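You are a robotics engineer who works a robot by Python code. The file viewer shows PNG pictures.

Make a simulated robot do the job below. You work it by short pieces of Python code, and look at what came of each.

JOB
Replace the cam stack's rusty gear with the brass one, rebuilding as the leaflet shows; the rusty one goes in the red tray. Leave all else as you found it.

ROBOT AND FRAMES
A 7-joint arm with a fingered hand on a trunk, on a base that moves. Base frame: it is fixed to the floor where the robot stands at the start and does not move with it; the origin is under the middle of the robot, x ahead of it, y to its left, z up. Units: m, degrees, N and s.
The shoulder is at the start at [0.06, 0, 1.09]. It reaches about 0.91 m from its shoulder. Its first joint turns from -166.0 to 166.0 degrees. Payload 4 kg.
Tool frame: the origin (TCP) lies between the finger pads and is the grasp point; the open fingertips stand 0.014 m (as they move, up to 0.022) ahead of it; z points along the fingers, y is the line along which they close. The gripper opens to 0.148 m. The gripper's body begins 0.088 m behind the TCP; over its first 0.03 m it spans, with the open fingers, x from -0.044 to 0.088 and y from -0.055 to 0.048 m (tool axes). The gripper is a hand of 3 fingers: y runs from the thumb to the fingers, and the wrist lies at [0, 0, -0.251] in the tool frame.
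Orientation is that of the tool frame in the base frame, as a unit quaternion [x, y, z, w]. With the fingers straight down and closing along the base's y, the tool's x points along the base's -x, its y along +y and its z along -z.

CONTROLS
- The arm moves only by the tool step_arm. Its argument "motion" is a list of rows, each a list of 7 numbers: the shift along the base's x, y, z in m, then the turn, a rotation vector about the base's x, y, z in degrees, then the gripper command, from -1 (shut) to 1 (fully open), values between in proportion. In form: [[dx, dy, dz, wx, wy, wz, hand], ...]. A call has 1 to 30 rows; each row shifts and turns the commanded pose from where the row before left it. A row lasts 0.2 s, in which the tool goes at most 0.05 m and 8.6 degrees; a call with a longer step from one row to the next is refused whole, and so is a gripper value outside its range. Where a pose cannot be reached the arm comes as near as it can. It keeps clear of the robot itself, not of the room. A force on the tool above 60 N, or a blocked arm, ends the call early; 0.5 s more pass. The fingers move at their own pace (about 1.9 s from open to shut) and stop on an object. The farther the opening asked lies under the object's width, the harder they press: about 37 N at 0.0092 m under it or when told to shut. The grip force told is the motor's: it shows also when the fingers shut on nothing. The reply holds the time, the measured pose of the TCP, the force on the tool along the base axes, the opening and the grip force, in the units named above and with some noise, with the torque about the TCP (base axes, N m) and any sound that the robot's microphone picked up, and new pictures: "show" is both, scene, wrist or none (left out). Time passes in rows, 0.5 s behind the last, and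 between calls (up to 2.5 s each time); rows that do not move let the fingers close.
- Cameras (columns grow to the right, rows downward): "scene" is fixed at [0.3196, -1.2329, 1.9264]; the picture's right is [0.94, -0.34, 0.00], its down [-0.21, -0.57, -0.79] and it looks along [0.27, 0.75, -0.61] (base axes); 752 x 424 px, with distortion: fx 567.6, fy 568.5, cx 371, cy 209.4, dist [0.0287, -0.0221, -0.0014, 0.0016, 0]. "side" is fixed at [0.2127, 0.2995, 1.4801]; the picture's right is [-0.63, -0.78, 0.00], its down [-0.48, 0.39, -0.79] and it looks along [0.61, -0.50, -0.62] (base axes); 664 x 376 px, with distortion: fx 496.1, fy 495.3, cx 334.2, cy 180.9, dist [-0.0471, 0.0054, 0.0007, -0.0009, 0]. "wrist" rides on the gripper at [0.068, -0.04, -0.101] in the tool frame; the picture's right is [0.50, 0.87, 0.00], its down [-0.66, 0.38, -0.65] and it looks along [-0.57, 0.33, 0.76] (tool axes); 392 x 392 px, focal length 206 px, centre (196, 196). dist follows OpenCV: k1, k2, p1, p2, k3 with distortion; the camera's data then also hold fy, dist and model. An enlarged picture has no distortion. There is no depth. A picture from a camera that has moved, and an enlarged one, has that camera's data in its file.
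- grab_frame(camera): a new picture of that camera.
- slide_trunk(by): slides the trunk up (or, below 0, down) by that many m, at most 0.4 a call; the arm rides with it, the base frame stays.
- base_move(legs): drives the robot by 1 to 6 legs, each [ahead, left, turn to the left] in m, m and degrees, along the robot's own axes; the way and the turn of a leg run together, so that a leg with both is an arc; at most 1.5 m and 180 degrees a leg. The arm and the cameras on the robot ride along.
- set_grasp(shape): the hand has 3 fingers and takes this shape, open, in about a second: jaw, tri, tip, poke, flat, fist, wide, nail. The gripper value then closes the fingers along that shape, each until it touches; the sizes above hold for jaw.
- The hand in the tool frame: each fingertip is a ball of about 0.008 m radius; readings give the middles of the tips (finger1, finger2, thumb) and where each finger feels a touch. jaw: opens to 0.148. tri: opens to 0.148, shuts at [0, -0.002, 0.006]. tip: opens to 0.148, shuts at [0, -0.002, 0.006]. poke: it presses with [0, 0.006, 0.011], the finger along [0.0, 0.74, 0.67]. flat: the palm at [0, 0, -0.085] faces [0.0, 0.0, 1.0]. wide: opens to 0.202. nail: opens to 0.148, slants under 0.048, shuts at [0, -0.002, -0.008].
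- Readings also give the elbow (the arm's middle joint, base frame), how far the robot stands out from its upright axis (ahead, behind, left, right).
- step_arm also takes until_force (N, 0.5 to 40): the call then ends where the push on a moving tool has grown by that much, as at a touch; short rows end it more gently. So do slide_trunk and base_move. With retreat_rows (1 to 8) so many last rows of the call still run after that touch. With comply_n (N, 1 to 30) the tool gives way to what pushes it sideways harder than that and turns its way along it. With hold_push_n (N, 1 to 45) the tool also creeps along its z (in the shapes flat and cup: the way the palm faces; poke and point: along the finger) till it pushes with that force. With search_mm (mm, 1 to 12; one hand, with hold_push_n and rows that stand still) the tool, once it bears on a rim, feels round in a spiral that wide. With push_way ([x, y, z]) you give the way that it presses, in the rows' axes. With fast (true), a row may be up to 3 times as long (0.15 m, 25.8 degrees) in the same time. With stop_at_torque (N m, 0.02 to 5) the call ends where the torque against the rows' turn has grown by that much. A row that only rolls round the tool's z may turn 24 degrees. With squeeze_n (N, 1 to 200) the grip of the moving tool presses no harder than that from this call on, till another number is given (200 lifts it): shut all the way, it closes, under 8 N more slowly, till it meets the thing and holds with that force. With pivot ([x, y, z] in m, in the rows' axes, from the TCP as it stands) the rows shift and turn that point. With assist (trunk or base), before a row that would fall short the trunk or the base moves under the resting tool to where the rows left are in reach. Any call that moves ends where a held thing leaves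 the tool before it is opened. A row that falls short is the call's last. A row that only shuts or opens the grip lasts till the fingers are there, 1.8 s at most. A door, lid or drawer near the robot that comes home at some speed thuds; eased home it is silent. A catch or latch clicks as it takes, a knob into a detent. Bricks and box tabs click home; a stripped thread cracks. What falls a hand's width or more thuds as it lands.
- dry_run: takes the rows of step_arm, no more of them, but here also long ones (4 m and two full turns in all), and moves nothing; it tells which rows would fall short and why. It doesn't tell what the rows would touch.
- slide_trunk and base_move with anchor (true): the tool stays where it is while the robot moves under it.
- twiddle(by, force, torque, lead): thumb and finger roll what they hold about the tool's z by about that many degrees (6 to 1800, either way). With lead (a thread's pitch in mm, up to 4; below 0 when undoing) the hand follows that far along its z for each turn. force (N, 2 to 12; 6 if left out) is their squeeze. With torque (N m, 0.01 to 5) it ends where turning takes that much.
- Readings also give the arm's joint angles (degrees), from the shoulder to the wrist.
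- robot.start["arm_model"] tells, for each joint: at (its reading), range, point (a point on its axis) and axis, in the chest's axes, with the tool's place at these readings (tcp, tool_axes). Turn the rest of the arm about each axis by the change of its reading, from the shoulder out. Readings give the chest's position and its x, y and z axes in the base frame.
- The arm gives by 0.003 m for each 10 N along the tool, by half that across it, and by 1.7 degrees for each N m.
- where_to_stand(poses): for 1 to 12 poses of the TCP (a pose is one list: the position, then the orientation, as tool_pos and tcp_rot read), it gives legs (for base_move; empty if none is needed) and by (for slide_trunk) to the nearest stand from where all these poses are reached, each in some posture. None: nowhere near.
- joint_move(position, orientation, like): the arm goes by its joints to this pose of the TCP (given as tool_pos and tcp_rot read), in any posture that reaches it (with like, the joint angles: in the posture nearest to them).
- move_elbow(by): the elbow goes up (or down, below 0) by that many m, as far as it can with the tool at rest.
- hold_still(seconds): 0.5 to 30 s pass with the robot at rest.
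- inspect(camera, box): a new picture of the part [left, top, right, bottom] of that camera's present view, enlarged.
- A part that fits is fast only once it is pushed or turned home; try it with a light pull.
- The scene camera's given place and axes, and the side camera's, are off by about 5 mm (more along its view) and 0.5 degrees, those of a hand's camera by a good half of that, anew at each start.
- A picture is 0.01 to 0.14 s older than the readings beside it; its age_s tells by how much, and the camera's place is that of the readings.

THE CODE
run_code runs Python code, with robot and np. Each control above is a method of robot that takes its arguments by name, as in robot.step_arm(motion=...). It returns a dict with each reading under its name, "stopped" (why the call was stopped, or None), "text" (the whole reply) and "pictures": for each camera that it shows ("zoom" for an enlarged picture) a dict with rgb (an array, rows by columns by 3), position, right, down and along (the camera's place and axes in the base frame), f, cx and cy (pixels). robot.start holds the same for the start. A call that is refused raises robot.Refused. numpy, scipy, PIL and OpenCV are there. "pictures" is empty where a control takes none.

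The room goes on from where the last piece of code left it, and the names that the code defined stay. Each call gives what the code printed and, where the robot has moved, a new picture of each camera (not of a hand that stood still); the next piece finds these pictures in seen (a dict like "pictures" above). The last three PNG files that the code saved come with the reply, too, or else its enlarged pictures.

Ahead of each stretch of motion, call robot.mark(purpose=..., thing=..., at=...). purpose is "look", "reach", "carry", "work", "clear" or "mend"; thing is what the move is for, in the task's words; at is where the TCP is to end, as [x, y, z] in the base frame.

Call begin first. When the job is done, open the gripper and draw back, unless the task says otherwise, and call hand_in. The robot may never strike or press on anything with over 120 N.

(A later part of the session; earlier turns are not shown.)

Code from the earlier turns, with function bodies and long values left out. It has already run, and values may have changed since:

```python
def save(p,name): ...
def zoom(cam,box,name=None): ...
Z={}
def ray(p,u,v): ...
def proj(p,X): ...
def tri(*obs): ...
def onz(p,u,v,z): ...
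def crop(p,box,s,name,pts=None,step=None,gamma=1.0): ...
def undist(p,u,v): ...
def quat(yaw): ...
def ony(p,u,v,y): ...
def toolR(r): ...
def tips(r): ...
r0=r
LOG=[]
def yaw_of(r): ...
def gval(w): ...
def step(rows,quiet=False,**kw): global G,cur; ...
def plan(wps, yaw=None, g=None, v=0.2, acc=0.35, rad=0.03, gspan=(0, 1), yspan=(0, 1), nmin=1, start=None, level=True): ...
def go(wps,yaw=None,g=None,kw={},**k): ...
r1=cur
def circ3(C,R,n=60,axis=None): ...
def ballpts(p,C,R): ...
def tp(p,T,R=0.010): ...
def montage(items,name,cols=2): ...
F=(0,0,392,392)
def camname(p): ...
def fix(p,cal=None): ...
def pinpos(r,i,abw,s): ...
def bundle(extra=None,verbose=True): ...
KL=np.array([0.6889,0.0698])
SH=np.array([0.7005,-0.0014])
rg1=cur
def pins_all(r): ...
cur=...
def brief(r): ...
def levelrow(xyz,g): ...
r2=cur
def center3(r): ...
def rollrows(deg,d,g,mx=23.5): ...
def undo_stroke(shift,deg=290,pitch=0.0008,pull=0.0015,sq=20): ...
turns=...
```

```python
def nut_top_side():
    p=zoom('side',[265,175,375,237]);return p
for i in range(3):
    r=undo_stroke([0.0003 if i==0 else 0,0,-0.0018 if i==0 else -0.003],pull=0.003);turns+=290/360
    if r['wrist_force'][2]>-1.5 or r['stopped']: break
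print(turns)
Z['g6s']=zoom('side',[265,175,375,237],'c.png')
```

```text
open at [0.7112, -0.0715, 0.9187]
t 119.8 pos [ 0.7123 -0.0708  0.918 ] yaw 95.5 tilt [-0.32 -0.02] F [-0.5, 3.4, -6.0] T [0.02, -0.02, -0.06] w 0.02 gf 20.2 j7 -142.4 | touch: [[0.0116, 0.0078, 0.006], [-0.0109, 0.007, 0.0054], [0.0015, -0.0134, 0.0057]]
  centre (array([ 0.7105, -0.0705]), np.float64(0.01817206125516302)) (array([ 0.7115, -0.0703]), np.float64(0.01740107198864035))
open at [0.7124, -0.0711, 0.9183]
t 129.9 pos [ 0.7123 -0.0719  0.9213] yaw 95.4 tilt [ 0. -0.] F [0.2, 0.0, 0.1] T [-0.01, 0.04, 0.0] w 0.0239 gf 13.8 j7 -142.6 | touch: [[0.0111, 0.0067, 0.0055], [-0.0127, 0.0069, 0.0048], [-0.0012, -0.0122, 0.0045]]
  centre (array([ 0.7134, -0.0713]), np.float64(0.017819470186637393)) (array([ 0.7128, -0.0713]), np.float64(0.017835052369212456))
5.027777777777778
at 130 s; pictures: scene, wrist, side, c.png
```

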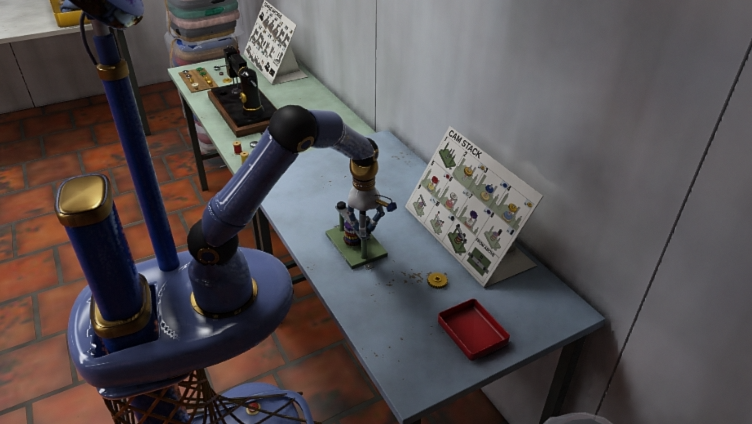

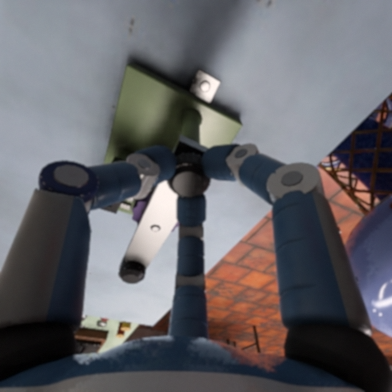

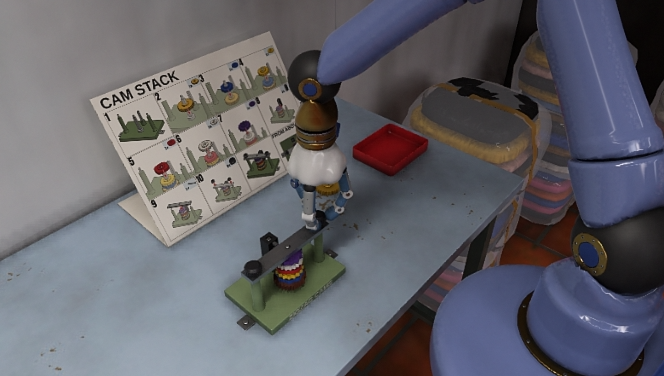

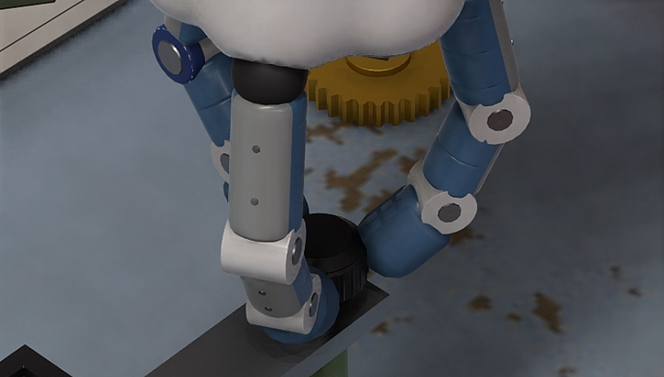

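```python
TH=np.radians(9.2);U=np.array([np.cos(TH),np.sin(TH)]);V=np.array([-np.sin(TH),np.cos(TH)])
def W(u,v): return SH+u*U+v*V
NR=W(0.13,-0.07)
robot.mark(purpose="carry",thing="right thumb nut",at=[*NR,0.815])
p0=np.array(cur['tool_pos'])
r=go([[p0[0],p0[1],0.955],[*NR,0.955],[*NR,0.823]],39,rad=0.05,yspan=(0.15,0.85))
Z['n1w']=zoom('wrist',[141,128,241,228],'a.png')
Z['st1']=zoom('side',[265,195,375,257],'b.png');Z['st1c']=zoom('scene',[300,195,425,265],'c.png')
r=step([[0,0,-0.004,0,0,0,-1]]*3,until_force=3)
```

```text
t 133.5 pos [ 0.8403 -0.0502  0.8218] yaw 38.7 tilt [0.07 0.15] F [-0.1, -0.6, -0.1] T [0.01, -0.02, -0.02] w 0.0241 gf 13.8 j7 -95.8 | touch: [[0.0099, 0.0059, 0.0052], [-0.0124, 0.0059, 0.0039], [-0.0005, -0.0126, 0.005]]
t 134.9 pos [ 0.8387 -0.0505  0.814 ] yaw 38.7 tilt [0.07 0.15] F [0.1, -0.1, 1.1] T [0.02, 0.03, -0.02] w 0.0243 gf 17.2 j7 -95.6 STOP stopped in row 3: the force on the tool changed by as much as was asked; the commanded pose now lies on the row's line, as far along as the tool got | touch: [[0.0102, 0.006, 0.0055], [-0.0123, 0.0055, 0.0063], [-0.0009, -0.0131, 0.0044]]
at 135 s; pictures: scene, wrist, side, a.png, b.png, c.png
```

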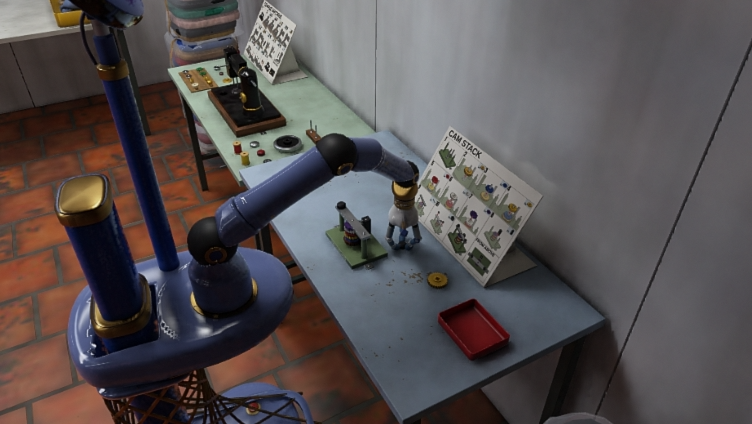

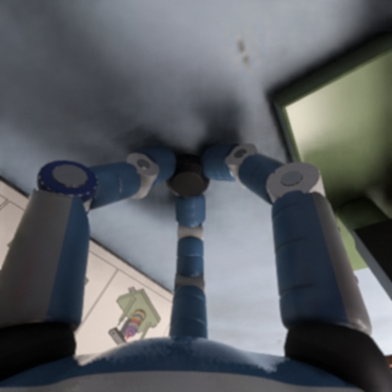

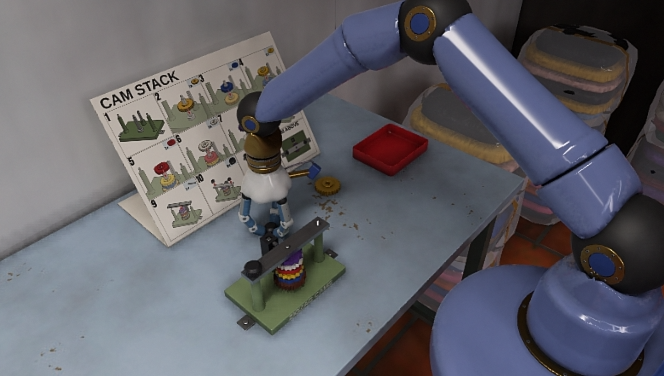

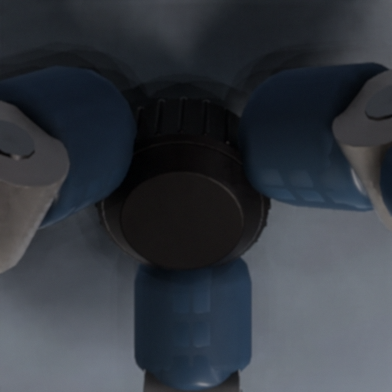

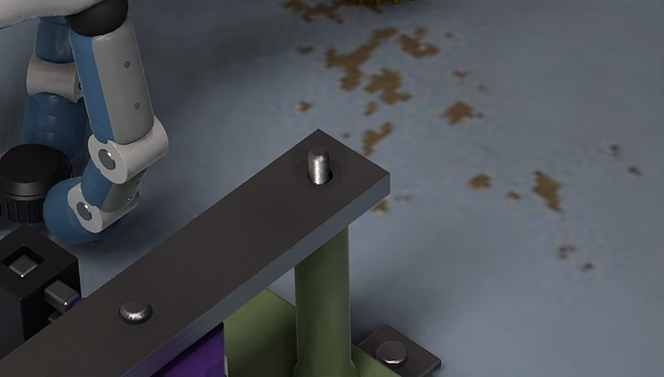

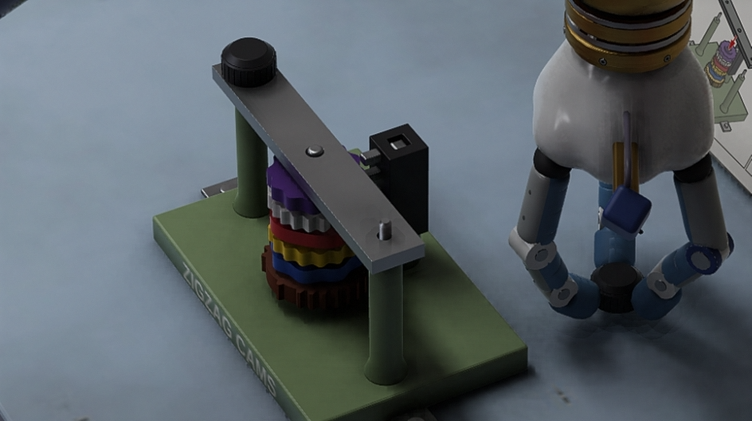

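```python
print(center3(cur));NRpos=center3(cur)[0]
robot.mark(purpose="clear",thing="right thumb nut",at=[*NR,0.86])
gw=gval(0.040)
r=step([[0,0,0.0003,0,0,0,gw]],quiet=True) if False else step([[0,0,0,0,0,0,gw]],quiet=True)
KL2=KL+[-0.0006,0.001]
robot.mark(purpose="reach",thing="left thumb nut",at=[*KL2,0.916])
p0=np.array(cur['tool_pos'])
r=go([[p0[0],p0[1],0.96],[*KL2,0.96],[*KL2,0.932]],-80,rad=0.04,yspan=(0.12,0.97))
Z['h3w']=zoom('wrist',[141,108,241,208])
p=fix(Z['h3w']);crop(p,F,2,'a.png',pts=proj(p,circ3([*KL,0.915],0.0094)),gamma=.5)
Z['n1s']=zoom('side',[215,195,325,257],'b.png');Z['n1c']=zoom('scene',[340,205,465,275],'c.png')
r3=cur
```

```text
(array([ 0.8399, -0.0503]), np.float64(0.017863175917405865))
t 142.8 pos [0.6881 0.0721 0.9308] yaw -80.0 tilt [-0.09  0.07] F [-0.3, 1.0, 0.7] T [0.0, -0.01, 0.0] w 0.039 gf 0.1 j7 28.1
at 143 s; pictures: scene, wrist, side, a.png, b.png, c.png
```

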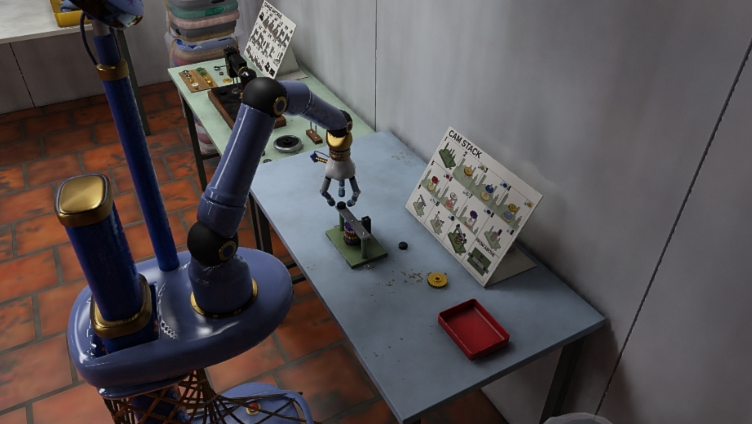

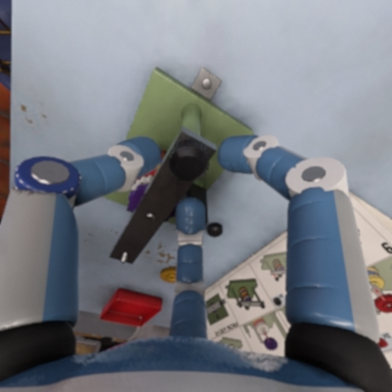

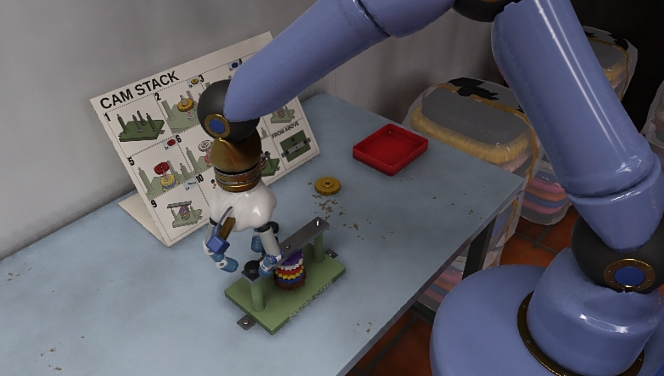

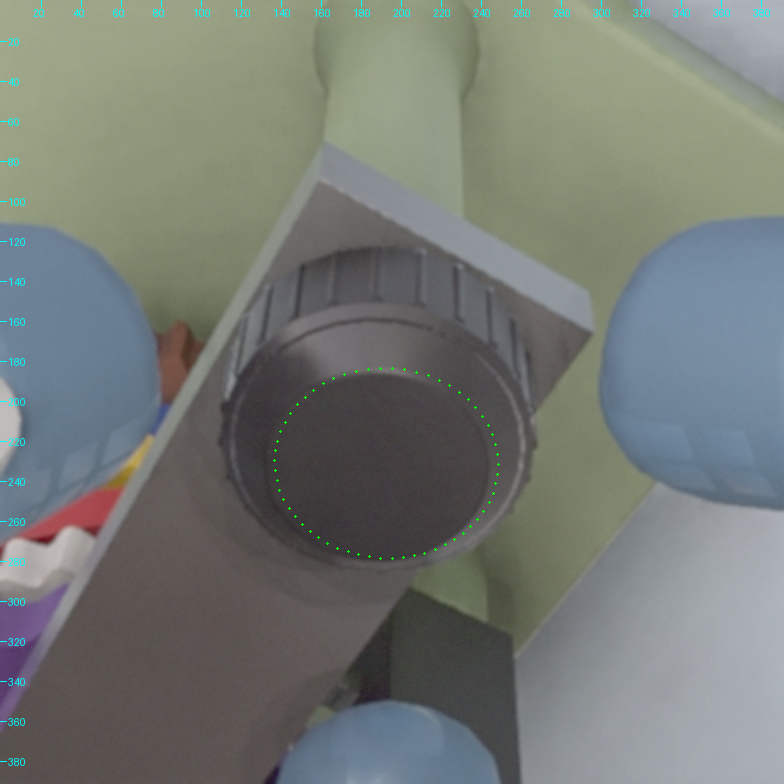

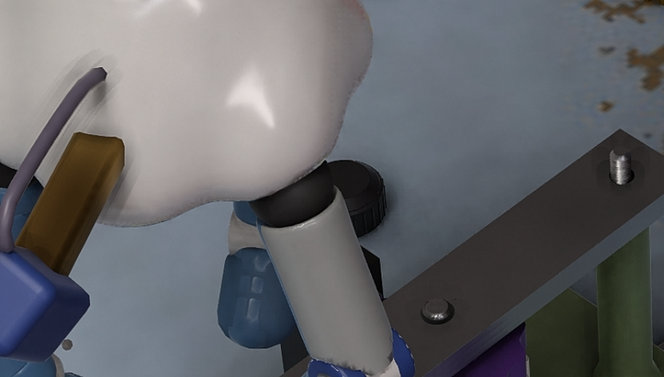

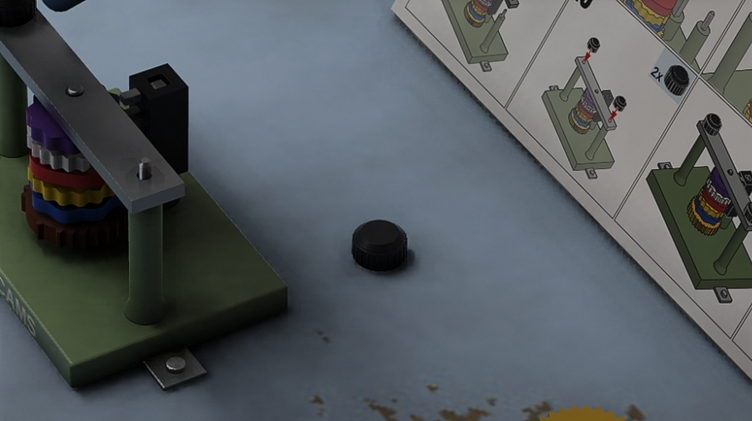

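```python
KL2=np.array([0.6884,0.0703])
r=go([[*KL2,0.9158]],-80,nmin=3)
robot.mark(purpose="work",thing="left thumb nut",at=[*KL2,0.922])
r=step([[0,0,0,0,0,0,-1]],squeeze_n=30);print(center3(r))
r=step(rollrows(185,0.0004,-1),stop_at_torque=0.8);print(center3(r),r['joint angles'])
turns=185/360
```

```text
t 143.8 pos [0.689  0.07   0.9161] yaw -80.0 tilt [-0.09  0.07] F [-0.8, -0.4, 0.4] T [0.0, 0.01, -0.02] w 0.039 gf 0.0 j7 28.0
t 145.1 pos [0.6889 0.0695 0.9157] yaw -79.8 tilt [-0.16 -0.01] F [-0.29, -0.52, -0.02] T [0.01, 0.03, 0.03] w 0.0222 gf 23.9 j7 28.0 | touch: [[0.0123, 0.0071, 0.0054], [-0.0088, 0.0055, 0.005], [0.0026, -0.0138, 0.0049]]
(array([0.6872, 0.072 ]), np.float64(0.018127646088882537))
t 147.4 pos [0.6874 0.0738 0.9177] yaw 105.5 tilt [-0.25  0.05] F [-4.4, 8.4, -0.8] T [0.0, 0.05, -0.01] w 0.0224 gf 29.8 j7 -131.9 | touch: [[0.0122, 0.0079, 0.0052], [-0.0094, 0.0062, 0.0051], [0.001, -0.0124, 0.0044]]
(array([0.6882, 0.072 ]), np.float64(0.017019445401269023)) [0.0, 40.7, 48.5, 101.6, -36.3, 55.0, -131.9]
at 147 s; pictures: scene, wrist, side
```

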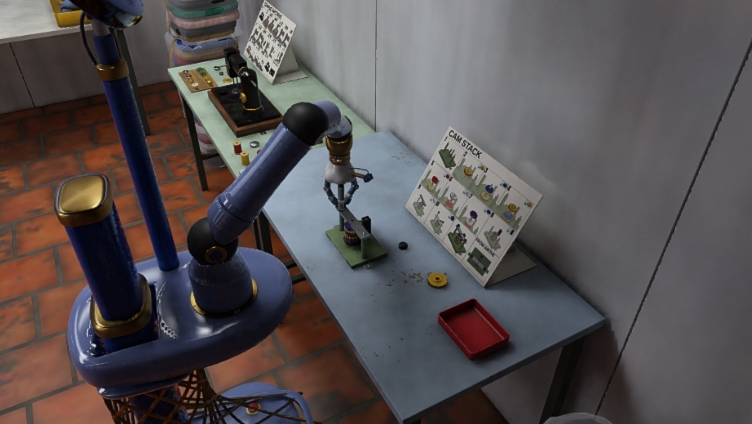

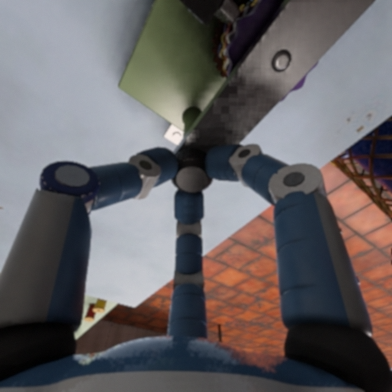

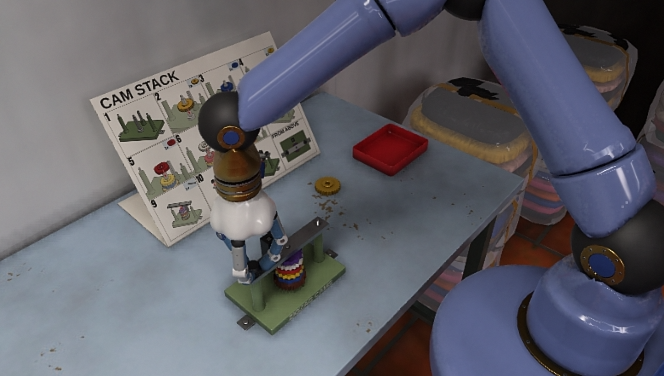

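```python
for k,rr in (('h1w',r1),('g1w',rg1),('h2w',r2),('h3w',r3),('w0a',r0)):
    p=Z[k];R=toolR(rr);print(k,R.T@(np.array(p['position'])-np.array(rr['tool_pos'])),R.T@np.array(p['along']),R.T@np.array(p['right']))
for i in range(5):
    p=robot.grab_frame(camera='wrist')['pictures']['wrist'];print(p['position'],p['along'])
Z['g7w']=zoom('wrist',[141,128,241,228]);r7=cur
p=fix(Z['g7w']);T=tips(cur)
crop(p,F,3,'a.png',pts=np.vstack([proj(p,circ3([*KL,0.9154],0.0091)),tp(p,T,0.008)]),gamma=.5)
Z['g7s']=zoom('side',[200,225,310,287]);Z['g7c']=zoom('scene',[280,165,405,235])
p=fix(Z['g7c']);crop(p,(260,100,480,320),4,'b.png',pts=np.vstack([proj(p,circ3([*KL,0.9154],0.0091)),tp(p,T,0.008)]),gamma=.5)
p=fix(Z['g7s']);crop(p,(200,100,520,376),3,'c.png',pts=np.vstack([proj(p,circ3([*KL,0.9154],0.0091)),tp(p,T,0.008)]),gamma=.5)
```

```text
h1w [ 0.0692 -0.0397 -0.1019] [-0.5651  0.3258  0.758 ] [0.5002 0.8658 0.0006]
g1w [ 0.0687 -0.0406 -0.0992] [-0.5657  0.327   0.757 ] [ 0.5     0.866  -0.0004]
h2w [ 0.0697 -0.038  -0.1002] [-0.568   0.3246  0.7563] [0.4982 0.8671 0.0022]
h3w [ 0.0673 -0.0393 -0.1022] [-0.5644  0.3282  0.7575] [ 0.5023  0.8647 -0.0005]
w0a [ 0.0691 -0.0393 -0.1004] [-0.5653  0.3261  0.7576] [ 0.4984  0.867  -0.0012]
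[0.7434 0.017  1.0178] [-0.4695  0.4582 -0.7547]
[0.7434 0.017  1.0178] [-0.4695  0.4582 -0.7547]
[0.7434 0.017  1.0178] [-0.4695  0.4582 -0.7547]
[0.7434 0.017  1.0178] [-0.4695  0.4582 -0.7547]
[0.7434 0.017  1.0178] [-0.4695  0.4582 -0.7547]
at 147 s; pictures: a.png, b.png, c.png
```

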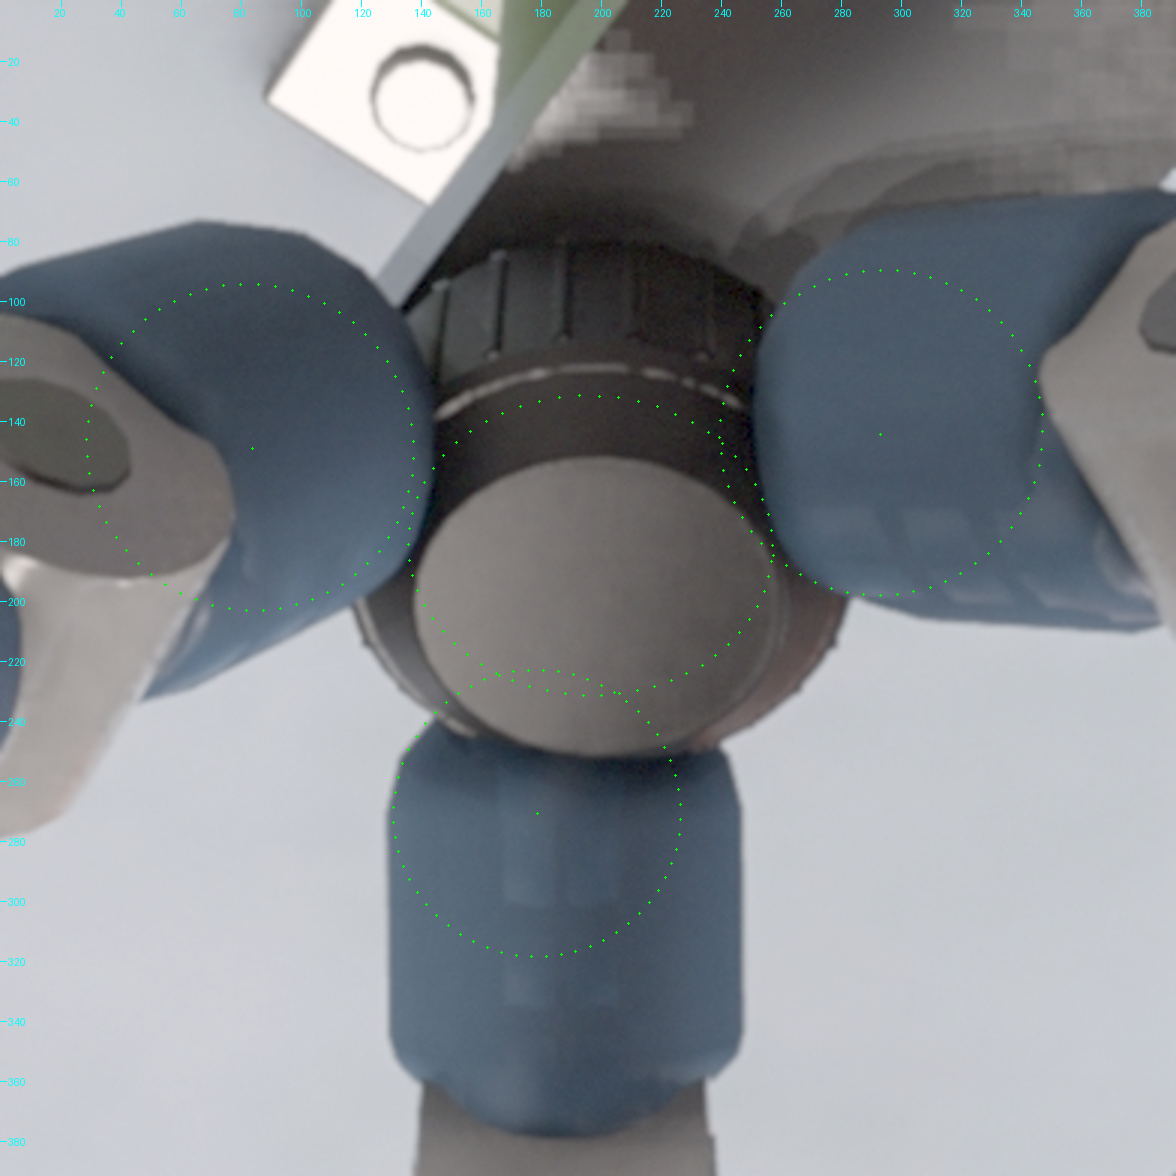

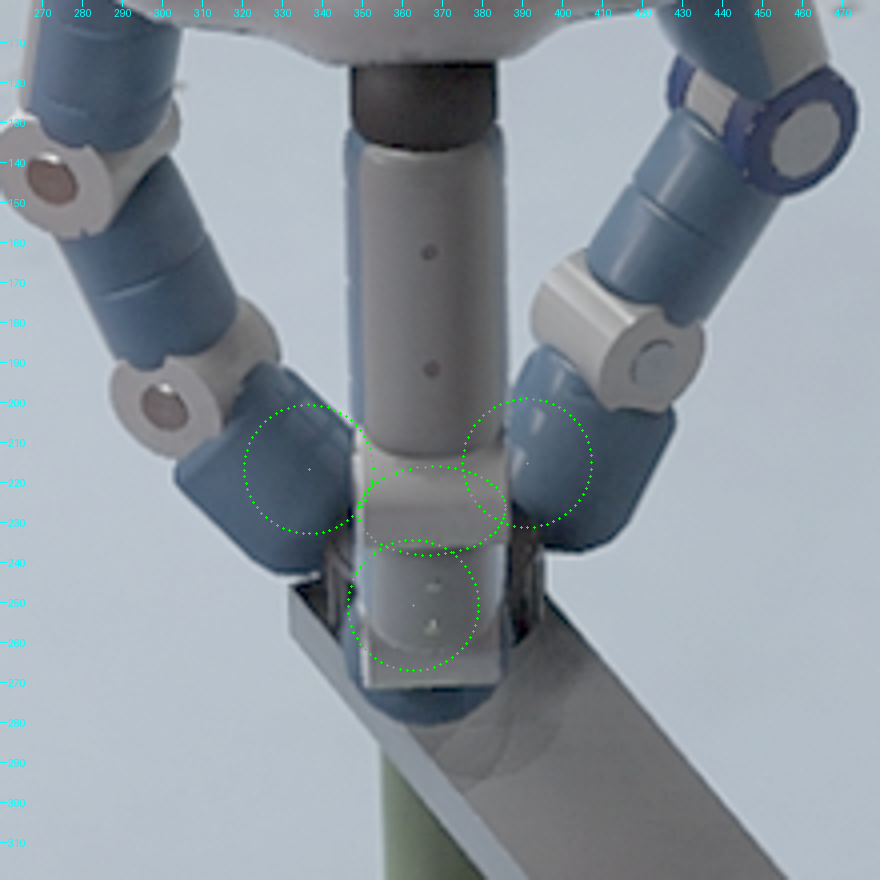

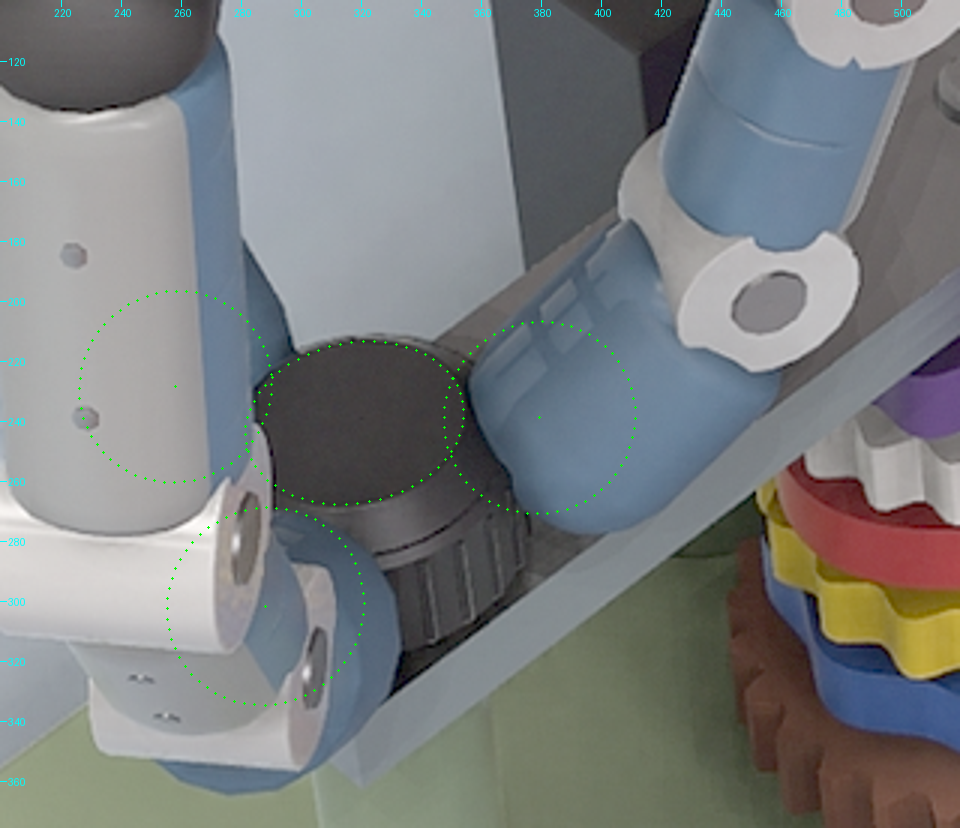

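```python
def camtcp(p):
    A=np.array([p['right'],p['down'],p['along']],float).T
    At=np.array([[0.5,0.866,0],[-0.656,0.3787,-0.653],[-0.5655,0.3265,0.7574]]).T
    R=A@np.linalg.inv(At);return np.array(p['position'])-R@np.array([0.0685,-0.0395,-0.1007]),np.degrees(np.arctan2(-R[0,1],R[1,1])),np.degrees(R[:2,2])
for i in range(5):
    r=robot.hold_still(seconds=0.5);cur=r
    p=robot.grab_frame(camera='wrist')['pictures']['wrist']
    print(r['t'],np.array(r['tool_pos']),round(yaw_of(r),2),np.degrees(toolR(r)[:2,2]).round(2),'cam',*camtcp(p),r['mean force'],r['joint angles'])
```

```text
147.9 [0.6872 0.0742 0.9177] 105.44 [-0.34  0.12] cam [0.6863 0.0729 0.9175] 105.42402365385655 [-0.2672  0.0469] [-3.72, 9.2, -0.19] [-0.1, 40.6, 48.5, 101.6, -36.3, 54.9, -131.8]
148.4 [0.6872 0.0742 0.9177] 105.44 [-0.34  0.12] cam [0.6864 0.0729 0.9175] 105.41632670446268 [-0.2629  0.0432] [-3.87, 9.98, 0.08] [-0.1, 40.6, 48.5, 101.6, -36.3, 54.9, -131.8]
148.9 [0.6872 0.0742 0.9177] 105.44 [-0.34  0.12] cam [0.6863 0.0729 0.9175] 105.423446645849 [-0.2635  0.0469] [-3.75, 9.42, 0.06] [-0.1, 40.6, 48.5, 101.6, -36.3, 54.9, -131.8]
149.4 [0.6872 0.0742 0.9177] 105.44 [-0.34  0.12] cam [0.6863 0.0729 0.9175] 105.42685791950363 [-0.2635  0.0506] [-3.34, 9.54, 0.03] [-0.1, 40.6, 48.5, 101.6, -36.3, 54.9, -131.8]
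150.0 [0.6872 0.0742 0.9178] 105.44 [-0.34  0.12] cam [0.6863 0.0729 0.9175] 105.4328670828418 [-0.2597  0.0463] [-3.57, 9.59, 0.32] [-0.1, 40.6, 48.5, 101.6, -36.3, 54.9, -131.8]
at 150 s; pictures: scene, wrist, side
```

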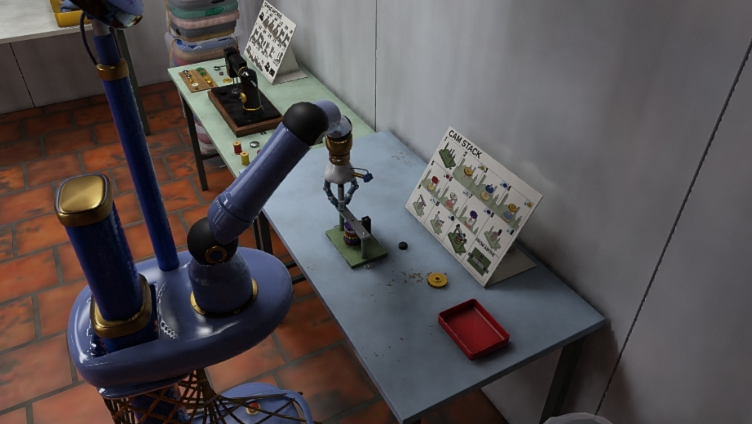

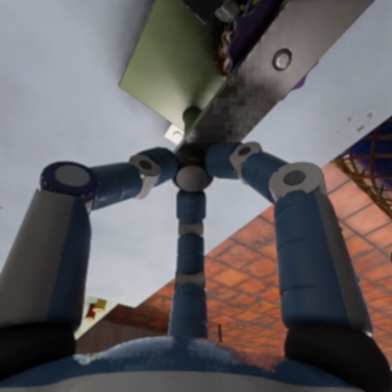

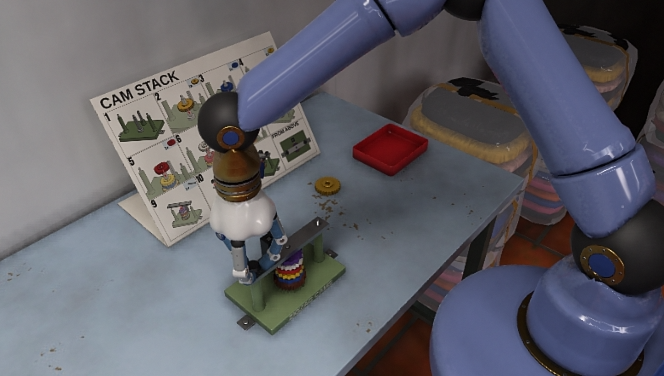

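```python
for i in range(3):
    r=undo_stroke([-0.0004,0.0013,0] if i==0 else [0,0,0],deg=305,pull=0.0);turns+=305/360
    if r['stopped']: break
print(turns,r['joint angles'])
Z['g8s']=zoom('side',[200,225,310,287],'a.png')
```

```text
open at [0.688, 0.0712, 0.9174]
t 159.9 pos [0.6892 0.0727 0.9184] yaw 105.3 tilt [ 0.09 -0.07] F [-0.2, 2.1, -0.5] T [0.0, -0.02, -0.02] w 0.0202 gf 19.9 j7 -131.9 | touch: [[0.0123, 0.0078, 0.005], [-0.011, 0.007, 0.005], [0.0008, -0.0118, 0.0059]]
  centre (array([0.687 , 0.0711]), np.float64(0.01757536160147887)) (array([0.6886, 0.0724]), np.float64(0.01734637392701706))
open at [0.6887, 0.0708, 0.9188]
t 168.5 pos [0.6883 0.0705 0.9193] yaw 105.4 tilt [0.16 0.02] F [-3.0, -1.2, 0.5] T [-0.03, 0.04, -0.03] w 0.0218 gf 20.5 j7 -132.2 | touch: [[0.0108, 0.0069, 0.0052], [-0.0131, 0.0071, 0.0048], [-0.0004, -0.013, 0.0053]]
  centre (array([0.6871, 0.0717]), np.float64(0.01843699391067576)) (array([0.6875, 0.0714]), np.float64(0.01716588594319587))
open at [0.6893, 0.0711, 0.9196]
t 177.4 pos [0.6903 0.0705 0.9205] yaw 105.1 tilt [-0.07 -0.09] F [0.5, -4.3, -1.0] T [0.0, -0.05, -0.02] w 0.0214 gf 19.8 j7 -132.5 | touch: [[0.01, 0.0073, 0.0068], [-0.0124, 0.0072, 0.0053], [-0.0009, -0.0118, 0.0058]]
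  centre (array([0.6886, 0.0706]), np.float64(0.01716934400381226)) (array([0.6893, 0.0709]), np.float64(0.0169809782748081))
3.055555555555556 [-0.4, 39.7, 47.7, 101.7, -35.3, 54.9, -132.5]
at 177 s; pictures: scene, wrist, side, a.png
```

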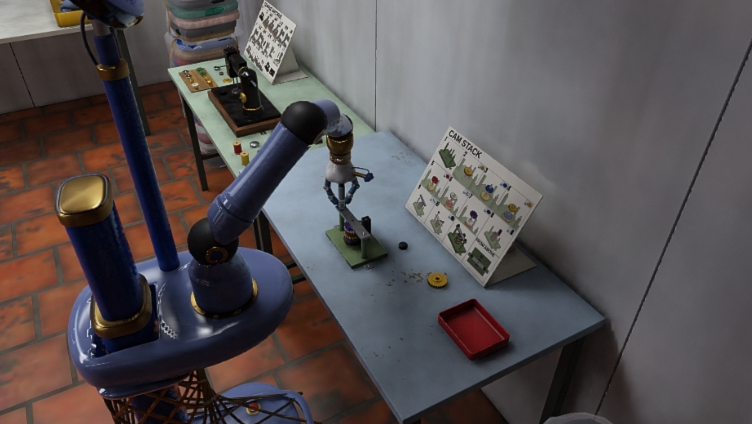

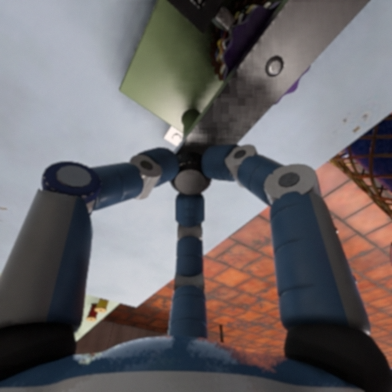

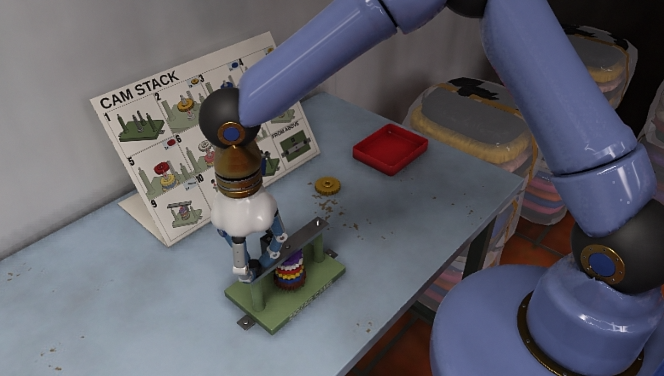

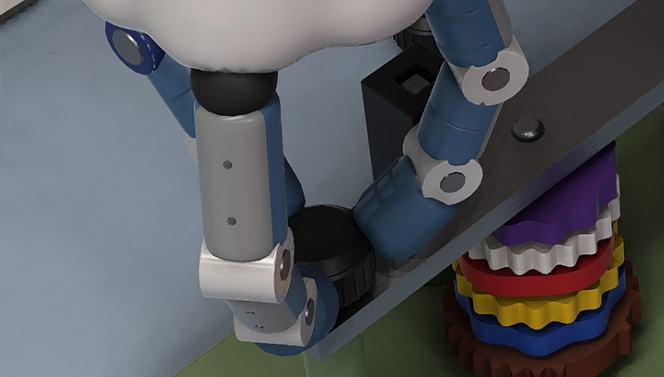

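```python
for i in range(3):
    r=undo_stroke([-0.0003,0,-0.0016] if i==0 else [0,0,-0.003],deg=305,pull=0.003);turns+=305/360
    if r['wrist_force'][2]>-1.5 or r['stopped']: break
print(turns)
Z['g9s']=zoom('side',[200,225,310,287],'a.png')
```

```text
open at [0.6897, 0.0703, 0.9209]
t 186.1 pos [0.6905 0.0699 0.9216] yaw 105.4 tilt [0.16 0.02] F [2.5, -2.1, -7.7] T [0.04, 0.01, -0.03] w 0.0202 gf 20.1 j7 -132.6 | touch: [[0.01, 0.0079, 0.0054], [-0.0119, 0.0084, 0.006], [-0.0018, -0.0114, 0.005]]
  centre (array([0.6891, 0.071 ]), np.float64(0.018463587525533145)) (array([0.689 , 0.0711]), np.float64(0.01763597229620549))
open at [0.6884, 0.0698, 0.9205]
t 196.0 pos [0.6892 0.0704 0.9258] yaw 104.8 tilt [ 0.11 -0.23] F [0.9, -0.7, 0.7] T [0.0, 0.03, 0.05] w 0.0211 gf 14.0 j7 -132.3 | touch: [[0.0118, 0.0077, 0.006], [-0.0108, 0.0092, 0.0053], [0.0011, -0.0118, 0.0054]]
  centre (array([0.6896, 0.0714]), np.float64(0.017933080570464534)) (array([0.6877, 0.0699]), np.float64(0.01809633063790677))
4.75
at 196 s; pictures: scene, wrist, side, a.png
```

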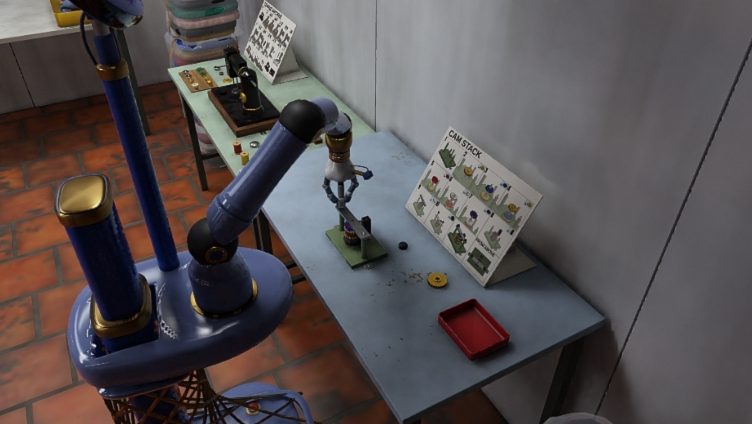

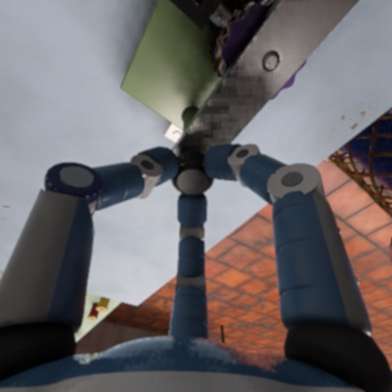

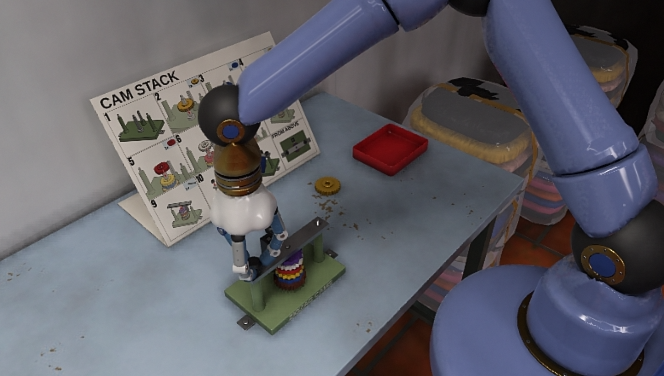

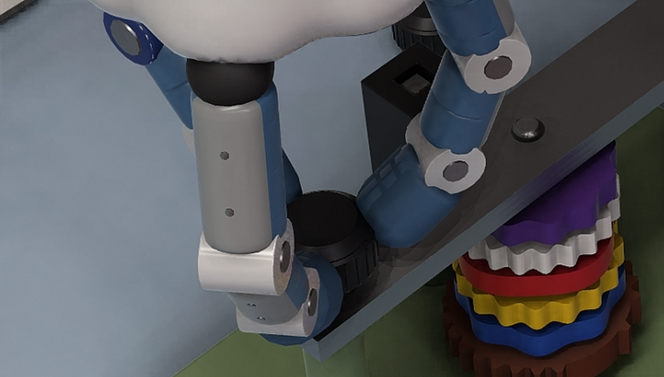

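```python
NL=W(0.0,0.18)
robot.mark(purpose="carry",thing="left thumb nut",at=[*NL,0.816])
p0=np.array(cur['tool_pos'])
r=go([[p0[0],p0[1],0.955],[*NL,0.955],[*NL,0.825]],39,rad=0.05,yspan=(0.12,0.8))
Z['b0s']=zoom('side',[225,215,335,277],'a.png');Z['b0c']=zoom('scene',[300,195,425,265],'b.png');Z['b0s2']=zoom('side',[245,205,355,267],'c.png')
r=step([[0,0,-0.004,0,0,0,-1]]*4,until_force=3)
NLpos=center3(cur)[0];print(NLpos)
```

```text
t 200.6 pos [0.6736 0.177  0.825 ] yaw 39.3 tilt [-0.04  0.11] F [-0.2, -0.1, -0.2] T [-0.03, 0.02, 0.0] w 0.0212 gf 14.4 j7 -63.1 | touch: [[0.0101, 0.0077, 0.0049], [-0.0117, 0.01, 0.0053], [0.0014, -0.0121, 0.0052]]
t 201.9 pos [0.6713 0.1779 0.8157] yaw 39.3 tilt [-0.04  0.11] F [0.2, 0.0, 0.6] T [0.06, 0.01, -0.01] w 0.0222 gf 16.1 j7 -62.6 STOP stopped in row 4: the force on the tool changed by as much as was asked; the commanded pose now lies on the row's line, as far along as the tool got | touch: [[0.0109, 0.0079, 0.0051], [-0.0107, 0.0099, 0.0053], [0.0017, -0.011, 0.0054]]
[0.6708 0.1794]
at 202 s; pictures: scene, wrist, side, a.png, b.png, c.png
```

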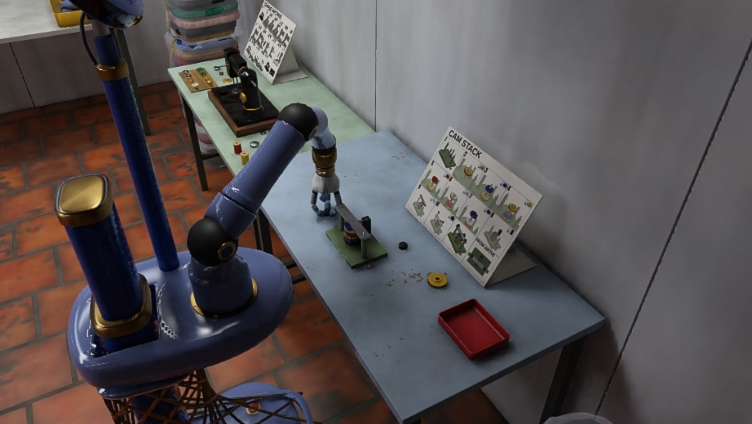

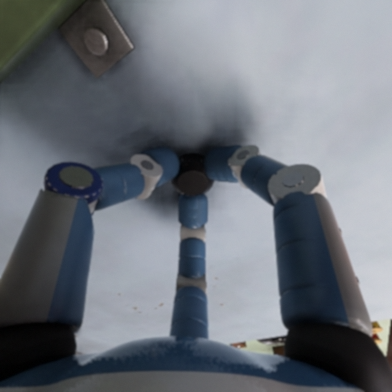

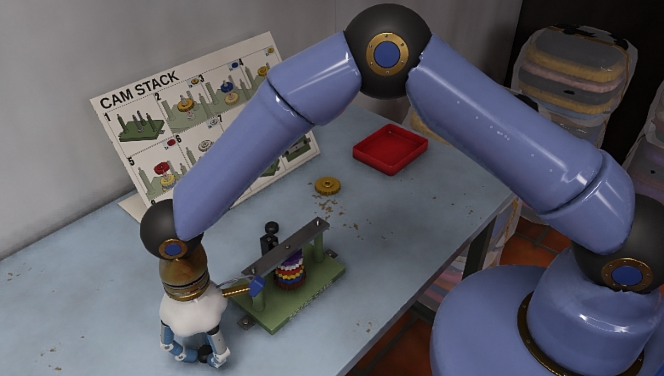

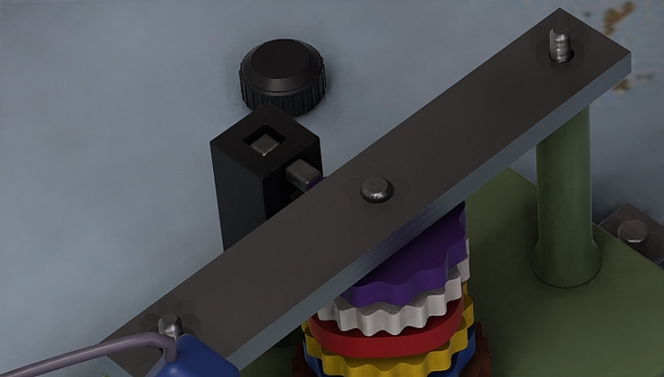

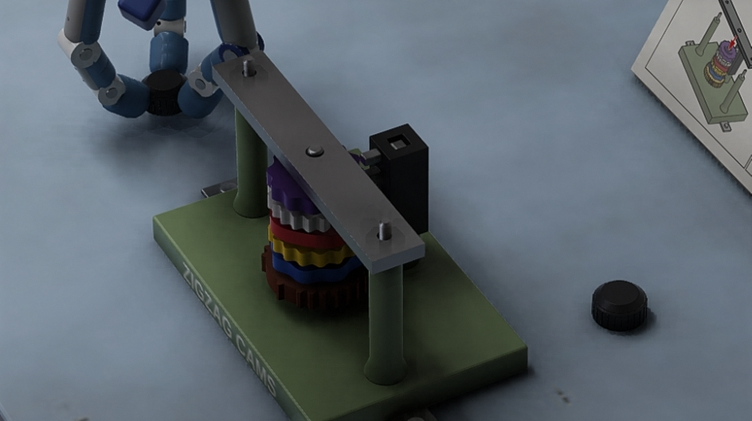

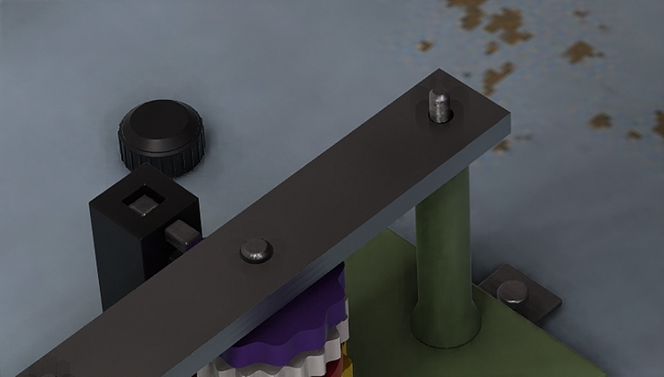

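```python
robot.mark(purpose="clear",thing="left thumb nut",at=[*NL,0.86])
r=step([[0,0,0,0,0,0,gval(0.040)]],quiet=True)
BG=W(0.0065,0)+[-0.0003,0.0006]
robot.mark(purpose="reach",thing="bridge",at=[*BG,0.9045])
p0=np.array(cur['tool_pos'])
r=go([[p0[0],p0[1],0.95],[*BG,0.95],[*BG,0.9048]],39.2,gval(0.056),rad=0.035,gspan=(0.25,0.6))
print(r['fingertips'])
Z['b1s']=zoom('side',[235,205,345,267],'a.png');Z['b1c']=zoom('scene',[295,185,420,255],'b.png');Z['b1w']=zoom('wrist',[111,98,271,258],'c.png')
rb1=cur
```

```text
t 206.2 pos [0.7059 0.0002 0.9058] yaw 39.2 tilt [-0.18  0.18] F [0.1, 0.2, -0.3] T [0.01, 0.02, 0.01] w 0.0555 gf 0.1 j7 -84.4
[[0.0309, 0.0185, 0.0058], [-0.0318, 0.0179, 0.0058], [0.0, -0.0359, 0.0058]]
at 206 s; pictures: scene, wrist, side, a.png, b.png, c.png
```

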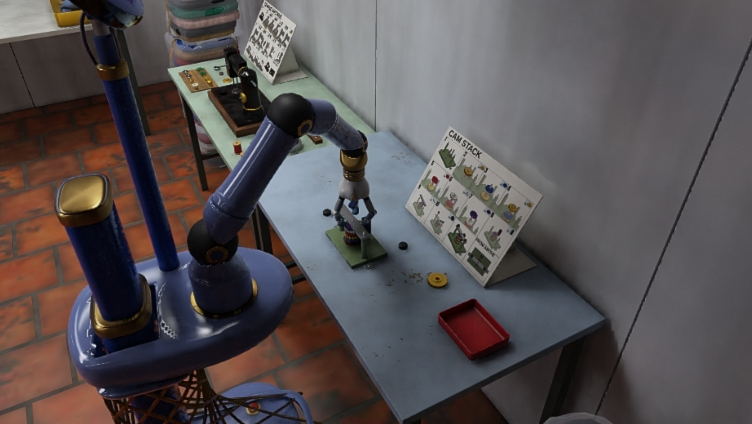

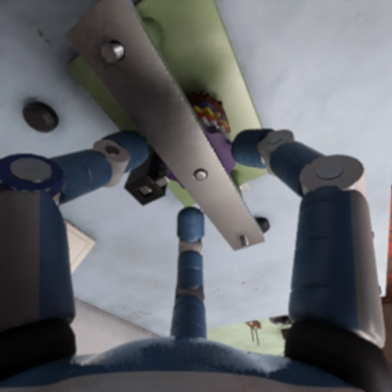

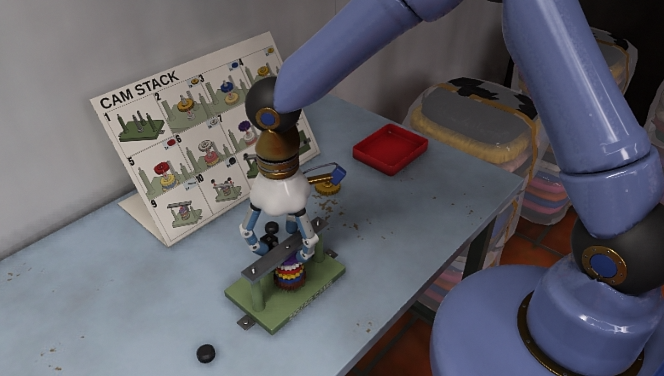

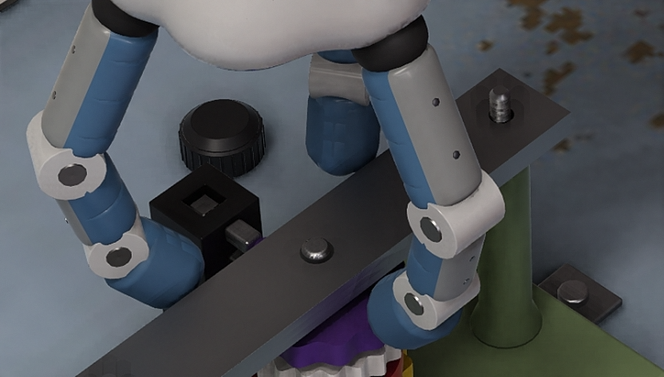

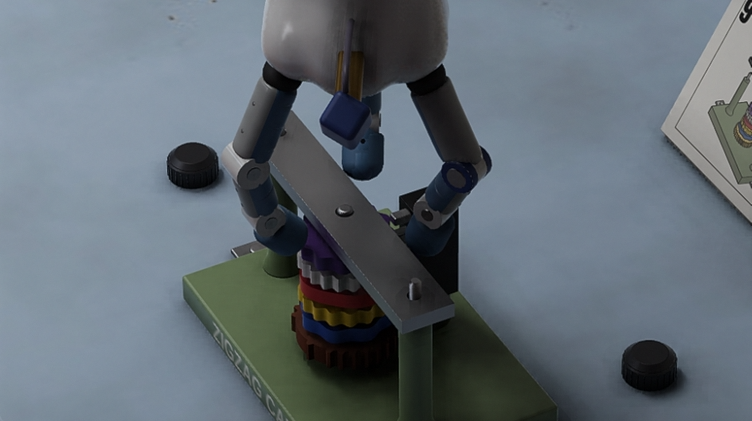

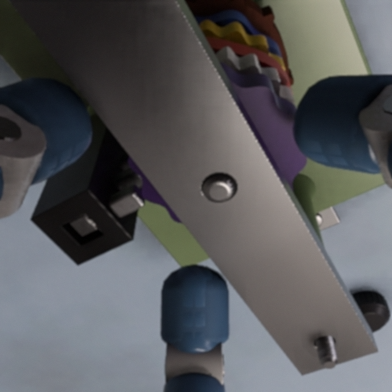

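```python
r=step([[0,0,-0.0012,0,0,0,gval(0.05)],[0,0,0,0,0,0,-1],[0,0,0,0,0,0,-1]],squeeze_n=25)
print(r['fingertips']);rb2=cur
Z['b2s']=zoom('side',[235,205,345,267],'a.png');Z['b2c']=zoom('scene',[295,185,420,255],'b.png');Z['b2w']=zoom('wrist',[111,98,271,258],'c.png')
```

```text
t 207.5 pos [0.7077 0.0001 0.9058] yaw 39.3 tilt [-0.04  0.11] F [1.19, 0.36, 0.01] T [-0.01, 0.0, -0.04] w 0.0373 gf 0.0 j7 -84.3 | touch: [None, [-0.0158, 0.0135, 0.0073], None]
[[0.0268, 0.0151, 0.0061], [-0.0208, 0.011, 0.0069], [0.0001, -0.0276, 0.0073]]
at 207 s; pictures: scene, wrist, side, a.png, b.png, c.png
```

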